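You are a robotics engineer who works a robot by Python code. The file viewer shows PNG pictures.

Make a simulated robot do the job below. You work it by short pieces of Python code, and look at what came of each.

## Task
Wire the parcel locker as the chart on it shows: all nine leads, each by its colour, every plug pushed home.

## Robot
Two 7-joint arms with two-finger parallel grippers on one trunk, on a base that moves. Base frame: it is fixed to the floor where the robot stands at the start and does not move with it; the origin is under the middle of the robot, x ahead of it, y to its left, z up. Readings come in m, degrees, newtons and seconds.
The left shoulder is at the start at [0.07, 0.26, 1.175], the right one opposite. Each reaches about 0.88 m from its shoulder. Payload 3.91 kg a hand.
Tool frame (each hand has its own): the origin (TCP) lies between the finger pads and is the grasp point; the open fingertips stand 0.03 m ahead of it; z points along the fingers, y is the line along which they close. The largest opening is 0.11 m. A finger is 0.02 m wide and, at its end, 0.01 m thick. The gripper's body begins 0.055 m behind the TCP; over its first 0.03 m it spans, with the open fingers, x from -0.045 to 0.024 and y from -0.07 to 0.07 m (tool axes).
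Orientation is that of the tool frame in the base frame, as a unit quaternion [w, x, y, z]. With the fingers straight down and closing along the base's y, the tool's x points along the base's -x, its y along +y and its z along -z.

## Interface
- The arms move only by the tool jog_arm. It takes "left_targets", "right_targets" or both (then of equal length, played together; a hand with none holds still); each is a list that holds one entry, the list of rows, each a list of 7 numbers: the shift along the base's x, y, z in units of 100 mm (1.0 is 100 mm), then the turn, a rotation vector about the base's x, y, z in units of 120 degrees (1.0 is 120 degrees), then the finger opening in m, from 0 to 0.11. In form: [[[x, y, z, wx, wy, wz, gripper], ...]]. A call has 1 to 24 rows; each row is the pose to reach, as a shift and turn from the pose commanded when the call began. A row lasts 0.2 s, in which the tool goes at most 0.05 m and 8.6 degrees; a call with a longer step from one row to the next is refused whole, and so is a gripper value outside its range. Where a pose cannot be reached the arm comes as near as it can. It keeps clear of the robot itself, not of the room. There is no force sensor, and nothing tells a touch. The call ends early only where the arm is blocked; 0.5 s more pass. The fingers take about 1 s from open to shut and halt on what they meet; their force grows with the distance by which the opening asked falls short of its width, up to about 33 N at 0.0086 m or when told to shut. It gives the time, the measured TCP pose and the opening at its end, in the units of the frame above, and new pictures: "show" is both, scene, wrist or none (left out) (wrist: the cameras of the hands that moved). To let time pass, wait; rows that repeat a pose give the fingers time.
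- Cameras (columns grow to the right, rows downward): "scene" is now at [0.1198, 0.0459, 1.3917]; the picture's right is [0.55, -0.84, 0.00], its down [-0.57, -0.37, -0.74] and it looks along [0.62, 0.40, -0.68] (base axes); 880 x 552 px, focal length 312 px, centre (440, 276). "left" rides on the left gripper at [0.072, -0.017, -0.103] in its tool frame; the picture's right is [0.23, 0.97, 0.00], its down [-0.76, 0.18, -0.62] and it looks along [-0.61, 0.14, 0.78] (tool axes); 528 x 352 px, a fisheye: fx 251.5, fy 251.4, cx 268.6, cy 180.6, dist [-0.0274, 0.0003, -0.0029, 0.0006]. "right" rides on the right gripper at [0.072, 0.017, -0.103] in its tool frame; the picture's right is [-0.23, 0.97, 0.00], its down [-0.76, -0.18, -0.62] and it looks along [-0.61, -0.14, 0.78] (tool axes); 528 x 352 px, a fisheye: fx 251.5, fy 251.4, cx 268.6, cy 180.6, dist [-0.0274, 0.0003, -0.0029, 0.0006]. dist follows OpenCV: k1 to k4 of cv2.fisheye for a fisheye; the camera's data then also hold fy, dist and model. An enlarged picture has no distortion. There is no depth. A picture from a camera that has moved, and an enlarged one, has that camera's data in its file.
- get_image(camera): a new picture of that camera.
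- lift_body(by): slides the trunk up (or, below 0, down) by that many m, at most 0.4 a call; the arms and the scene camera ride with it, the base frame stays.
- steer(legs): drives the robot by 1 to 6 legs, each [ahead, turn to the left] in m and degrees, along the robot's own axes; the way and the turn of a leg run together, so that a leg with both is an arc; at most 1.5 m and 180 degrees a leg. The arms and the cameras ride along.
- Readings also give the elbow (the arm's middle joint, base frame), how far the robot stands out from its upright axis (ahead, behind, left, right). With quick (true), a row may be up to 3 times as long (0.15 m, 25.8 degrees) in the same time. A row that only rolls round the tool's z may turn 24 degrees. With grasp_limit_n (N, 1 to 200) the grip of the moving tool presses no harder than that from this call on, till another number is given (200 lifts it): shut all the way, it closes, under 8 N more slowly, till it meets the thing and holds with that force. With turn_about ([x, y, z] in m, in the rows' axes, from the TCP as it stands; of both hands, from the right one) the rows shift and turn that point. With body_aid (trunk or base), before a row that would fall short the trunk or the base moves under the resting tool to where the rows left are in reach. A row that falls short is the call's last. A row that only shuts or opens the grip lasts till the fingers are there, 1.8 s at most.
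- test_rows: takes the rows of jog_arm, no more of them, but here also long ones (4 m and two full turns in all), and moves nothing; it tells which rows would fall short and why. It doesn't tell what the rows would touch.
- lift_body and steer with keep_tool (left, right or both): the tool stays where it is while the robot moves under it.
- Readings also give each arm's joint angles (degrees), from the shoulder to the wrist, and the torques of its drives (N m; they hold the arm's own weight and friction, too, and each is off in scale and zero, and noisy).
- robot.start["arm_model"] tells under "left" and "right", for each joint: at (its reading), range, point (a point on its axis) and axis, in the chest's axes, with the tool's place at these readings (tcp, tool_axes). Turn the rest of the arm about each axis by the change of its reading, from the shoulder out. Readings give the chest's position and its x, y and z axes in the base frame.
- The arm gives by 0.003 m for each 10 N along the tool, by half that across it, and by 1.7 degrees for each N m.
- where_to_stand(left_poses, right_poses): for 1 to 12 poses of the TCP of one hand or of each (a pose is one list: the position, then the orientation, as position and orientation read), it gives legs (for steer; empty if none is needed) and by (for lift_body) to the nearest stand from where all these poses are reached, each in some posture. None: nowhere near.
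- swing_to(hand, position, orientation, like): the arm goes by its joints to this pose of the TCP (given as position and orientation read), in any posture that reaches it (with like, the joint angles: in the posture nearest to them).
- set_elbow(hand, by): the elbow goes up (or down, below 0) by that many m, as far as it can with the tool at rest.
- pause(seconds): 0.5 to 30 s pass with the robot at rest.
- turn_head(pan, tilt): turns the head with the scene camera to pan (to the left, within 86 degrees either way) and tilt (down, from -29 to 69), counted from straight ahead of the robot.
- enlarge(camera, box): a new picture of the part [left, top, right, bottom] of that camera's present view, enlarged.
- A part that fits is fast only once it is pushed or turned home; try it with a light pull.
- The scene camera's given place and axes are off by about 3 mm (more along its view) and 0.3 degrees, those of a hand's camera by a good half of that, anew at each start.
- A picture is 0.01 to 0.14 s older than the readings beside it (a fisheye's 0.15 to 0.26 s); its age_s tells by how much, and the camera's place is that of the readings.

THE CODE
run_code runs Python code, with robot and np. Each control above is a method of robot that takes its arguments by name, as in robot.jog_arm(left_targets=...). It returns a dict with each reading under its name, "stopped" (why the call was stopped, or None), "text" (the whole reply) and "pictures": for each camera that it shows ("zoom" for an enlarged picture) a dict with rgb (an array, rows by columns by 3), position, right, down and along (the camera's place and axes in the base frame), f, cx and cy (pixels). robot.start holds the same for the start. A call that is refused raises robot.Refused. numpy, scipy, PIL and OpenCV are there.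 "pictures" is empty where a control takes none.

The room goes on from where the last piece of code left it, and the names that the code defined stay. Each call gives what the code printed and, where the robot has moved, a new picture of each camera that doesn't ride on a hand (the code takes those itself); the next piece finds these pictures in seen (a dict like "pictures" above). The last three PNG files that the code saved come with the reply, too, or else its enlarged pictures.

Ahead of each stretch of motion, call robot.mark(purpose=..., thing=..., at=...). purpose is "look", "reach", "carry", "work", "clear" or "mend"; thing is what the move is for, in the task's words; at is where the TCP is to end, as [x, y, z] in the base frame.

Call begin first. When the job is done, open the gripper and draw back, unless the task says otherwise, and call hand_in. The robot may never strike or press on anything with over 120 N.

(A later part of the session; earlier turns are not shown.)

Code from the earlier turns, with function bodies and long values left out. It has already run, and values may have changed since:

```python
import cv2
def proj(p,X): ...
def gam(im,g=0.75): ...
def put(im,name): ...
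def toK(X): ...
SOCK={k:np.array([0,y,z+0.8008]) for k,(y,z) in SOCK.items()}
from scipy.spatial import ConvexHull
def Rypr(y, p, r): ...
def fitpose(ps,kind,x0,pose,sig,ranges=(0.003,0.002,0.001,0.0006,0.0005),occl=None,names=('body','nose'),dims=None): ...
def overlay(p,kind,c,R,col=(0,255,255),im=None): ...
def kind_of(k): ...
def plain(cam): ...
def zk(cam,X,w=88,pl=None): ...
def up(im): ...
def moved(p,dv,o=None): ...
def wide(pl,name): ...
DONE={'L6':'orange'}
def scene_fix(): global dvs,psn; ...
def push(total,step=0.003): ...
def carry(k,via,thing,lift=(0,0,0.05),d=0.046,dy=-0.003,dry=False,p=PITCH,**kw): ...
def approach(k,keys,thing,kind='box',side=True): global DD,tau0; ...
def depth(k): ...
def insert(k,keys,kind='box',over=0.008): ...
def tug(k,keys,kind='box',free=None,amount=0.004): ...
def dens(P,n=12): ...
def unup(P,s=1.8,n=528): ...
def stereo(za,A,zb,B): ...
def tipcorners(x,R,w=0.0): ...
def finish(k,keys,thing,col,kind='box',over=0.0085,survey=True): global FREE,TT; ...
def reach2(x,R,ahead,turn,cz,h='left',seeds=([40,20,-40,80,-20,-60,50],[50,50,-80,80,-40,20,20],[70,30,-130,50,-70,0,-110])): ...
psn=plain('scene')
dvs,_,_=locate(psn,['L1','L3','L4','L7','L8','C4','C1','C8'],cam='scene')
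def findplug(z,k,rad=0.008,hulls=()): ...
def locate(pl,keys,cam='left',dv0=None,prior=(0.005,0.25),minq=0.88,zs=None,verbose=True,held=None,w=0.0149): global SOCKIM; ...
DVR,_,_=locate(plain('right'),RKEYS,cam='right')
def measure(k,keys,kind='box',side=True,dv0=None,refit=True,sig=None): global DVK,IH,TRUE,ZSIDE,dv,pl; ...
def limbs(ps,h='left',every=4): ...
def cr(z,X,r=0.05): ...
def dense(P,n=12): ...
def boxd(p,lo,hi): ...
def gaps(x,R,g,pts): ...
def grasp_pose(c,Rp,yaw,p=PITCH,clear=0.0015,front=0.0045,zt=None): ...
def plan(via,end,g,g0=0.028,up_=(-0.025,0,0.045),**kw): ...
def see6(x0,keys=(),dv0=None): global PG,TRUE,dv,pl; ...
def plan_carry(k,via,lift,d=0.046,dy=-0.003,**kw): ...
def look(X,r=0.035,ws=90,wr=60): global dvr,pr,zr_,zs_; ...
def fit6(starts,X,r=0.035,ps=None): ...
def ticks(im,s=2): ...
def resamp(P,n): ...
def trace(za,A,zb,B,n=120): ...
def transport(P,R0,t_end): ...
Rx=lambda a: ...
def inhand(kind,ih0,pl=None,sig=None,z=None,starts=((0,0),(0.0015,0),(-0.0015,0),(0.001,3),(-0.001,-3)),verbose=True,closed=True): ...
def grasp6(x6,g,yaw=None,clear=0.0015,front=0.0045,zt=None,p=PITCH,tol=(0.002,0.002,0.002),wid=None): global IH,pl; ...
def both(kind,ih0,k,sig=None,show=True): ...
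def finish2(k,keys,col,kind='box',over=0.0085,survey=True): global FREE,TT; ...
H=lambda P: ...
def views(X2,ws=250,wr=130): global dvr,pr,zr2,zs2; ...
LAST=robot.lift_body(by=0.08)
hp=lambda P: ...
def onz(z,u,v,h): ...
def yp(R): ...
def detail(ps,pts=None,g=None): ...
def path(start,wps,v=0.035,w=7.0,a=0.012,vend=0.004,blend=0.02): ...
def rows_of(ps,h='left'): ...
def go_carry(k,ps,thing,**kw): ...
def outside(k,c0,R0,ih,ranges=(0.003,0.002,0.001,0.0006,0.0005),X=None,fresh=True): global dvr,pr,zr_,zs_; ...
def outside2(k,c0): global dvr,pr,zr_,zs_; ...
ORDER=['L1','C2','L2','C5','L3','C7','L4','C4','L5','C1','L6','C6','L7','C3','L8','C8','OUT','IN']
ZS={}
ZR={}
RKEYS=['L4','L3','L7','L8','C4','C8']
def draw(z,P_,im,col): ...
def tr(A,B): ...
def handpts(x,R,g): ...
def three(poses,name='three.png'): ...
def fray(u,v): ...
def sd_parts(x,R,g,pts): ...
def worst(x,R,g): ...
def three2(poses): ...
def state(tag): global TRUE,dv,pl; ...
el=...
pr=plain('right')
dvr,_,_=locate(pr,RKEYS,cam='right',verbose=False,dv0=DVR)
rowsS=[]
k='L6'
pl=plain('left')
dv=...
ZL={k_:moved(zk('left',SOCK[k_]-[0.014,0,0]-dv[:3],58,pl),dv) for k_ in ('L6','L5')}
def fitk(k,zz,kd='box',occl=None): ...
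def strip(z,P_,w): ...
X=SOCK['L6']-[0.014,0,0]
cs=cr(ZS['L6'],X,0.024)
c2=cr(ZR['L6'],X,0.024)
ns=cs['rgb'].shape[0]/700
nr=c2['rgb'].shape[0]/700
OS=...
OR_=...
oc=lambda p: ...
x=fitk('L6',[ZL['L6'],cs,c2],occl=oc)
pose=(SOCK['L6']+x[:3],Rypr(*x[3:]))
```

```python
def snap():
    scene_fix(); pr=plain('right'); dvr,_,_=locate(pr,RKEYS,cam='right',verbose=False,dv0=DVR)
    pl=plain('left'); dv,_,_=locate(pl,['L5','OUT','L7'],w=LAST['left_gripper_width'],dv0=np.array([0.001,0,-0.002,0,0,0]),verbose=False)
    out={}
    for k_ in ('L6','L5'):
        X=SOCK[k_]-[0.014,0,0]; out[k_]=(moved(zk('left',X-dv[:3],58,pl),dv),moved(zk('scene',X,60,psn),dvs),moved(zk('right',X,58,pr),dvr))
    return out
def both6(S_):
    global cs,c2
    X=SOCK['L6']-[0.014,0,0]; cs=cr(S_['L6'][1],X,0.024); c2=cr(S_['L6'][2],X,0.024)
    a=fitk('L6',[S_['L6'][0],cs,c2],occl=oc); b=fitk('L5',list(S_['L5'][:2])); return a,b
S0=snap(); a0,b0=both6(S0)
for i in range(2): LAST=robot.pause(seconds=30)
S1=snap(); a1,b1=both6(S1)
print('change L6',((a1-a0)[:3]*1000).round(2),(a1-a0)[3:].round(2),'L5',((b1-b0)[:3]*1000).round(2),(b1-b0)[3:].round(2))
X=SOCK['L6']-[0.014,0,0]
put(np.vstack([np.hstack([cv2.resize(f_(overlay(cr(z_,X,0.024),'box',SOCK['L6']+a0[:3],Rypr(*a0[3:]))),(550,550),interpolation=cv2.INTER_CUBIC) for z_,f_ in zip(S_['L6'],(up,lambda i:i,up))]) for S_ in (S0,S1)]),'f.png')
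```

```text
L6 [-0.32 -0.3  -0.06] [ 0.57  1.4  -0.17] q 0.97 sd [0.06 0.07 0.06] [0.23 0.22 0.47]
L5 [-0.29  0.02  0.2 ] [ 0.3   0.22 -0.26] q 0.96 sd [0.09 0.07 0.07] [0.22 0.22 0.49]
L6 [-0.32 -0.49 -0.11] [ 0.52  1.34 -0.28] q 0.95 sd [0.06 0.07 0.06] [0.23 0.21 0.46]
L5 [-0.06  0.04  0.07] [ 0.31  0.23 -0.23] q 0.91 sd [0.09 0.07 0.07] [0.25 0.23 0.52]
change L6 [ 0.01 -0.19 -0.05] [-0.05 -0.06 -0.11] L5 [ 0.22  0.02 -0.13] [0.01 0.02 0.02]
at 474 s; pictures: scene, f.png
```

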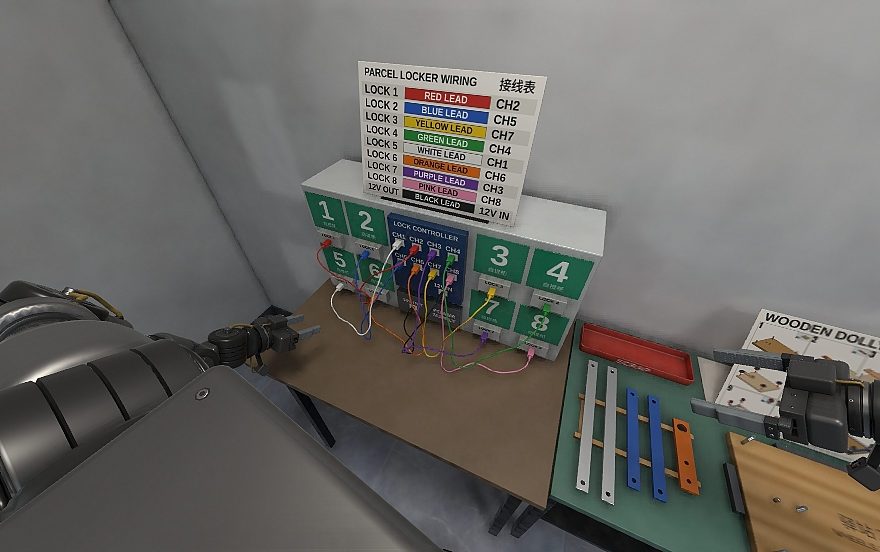

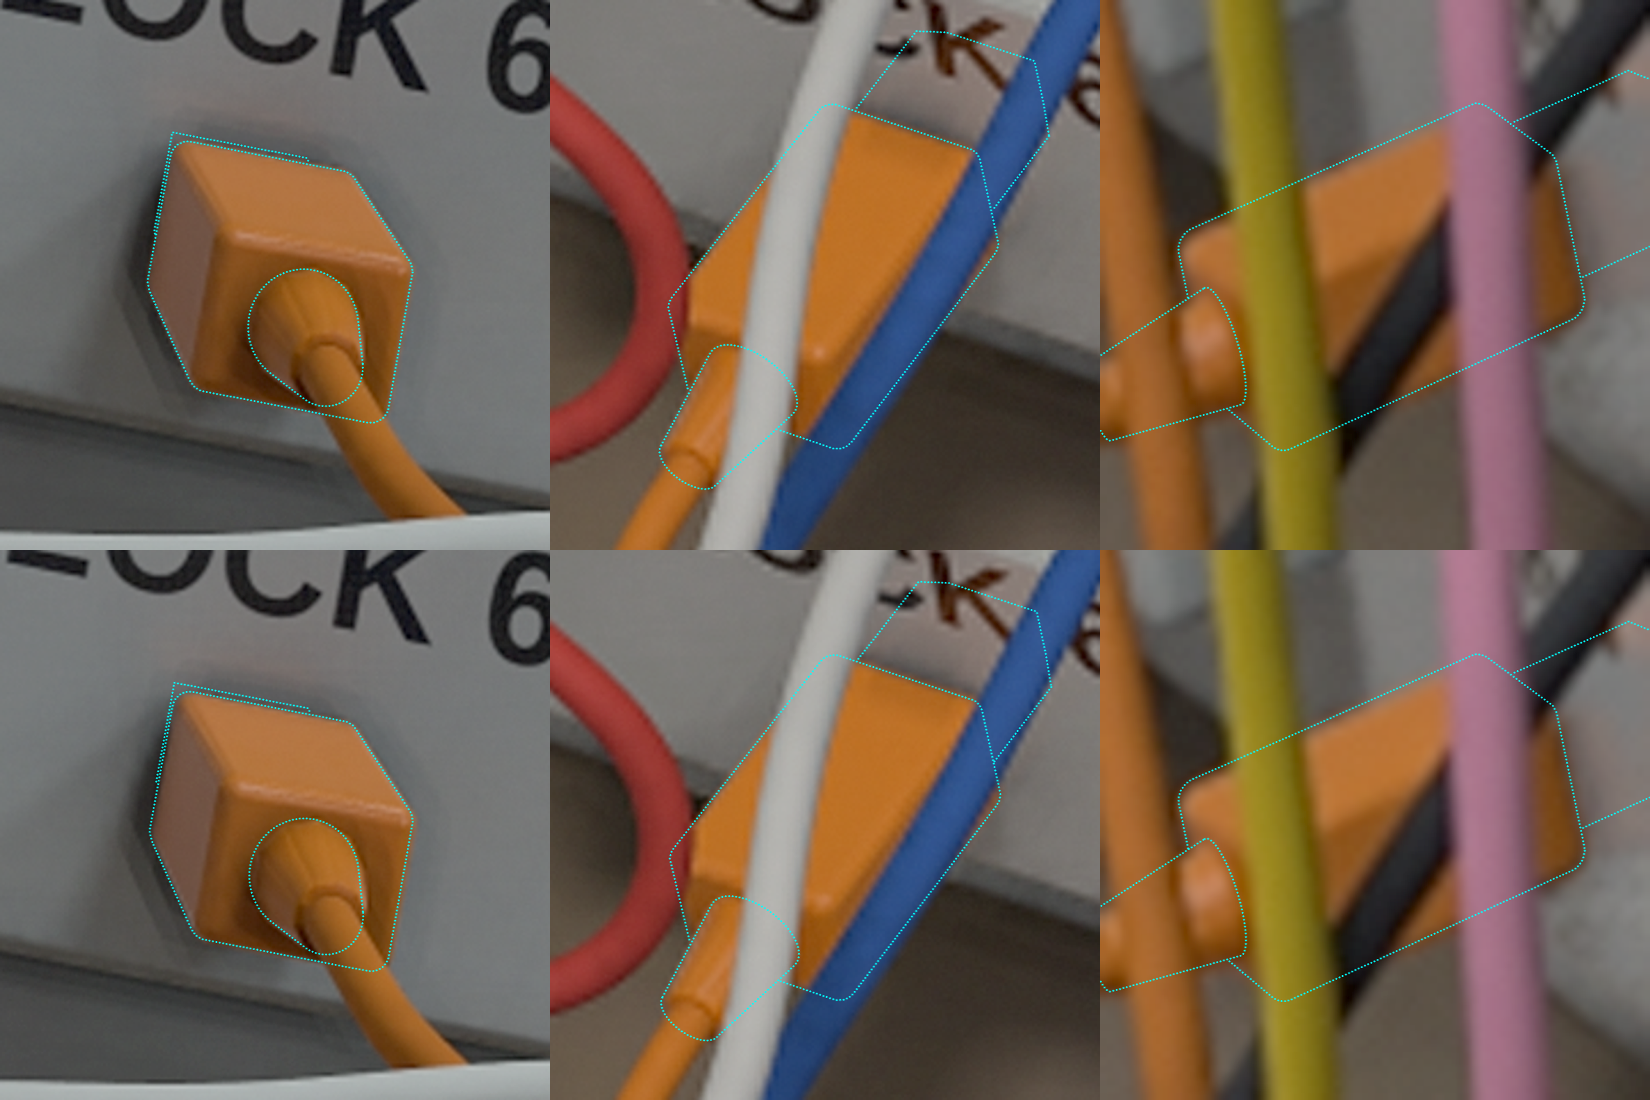

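Request:
hand_in()

```text
Handed in.
```

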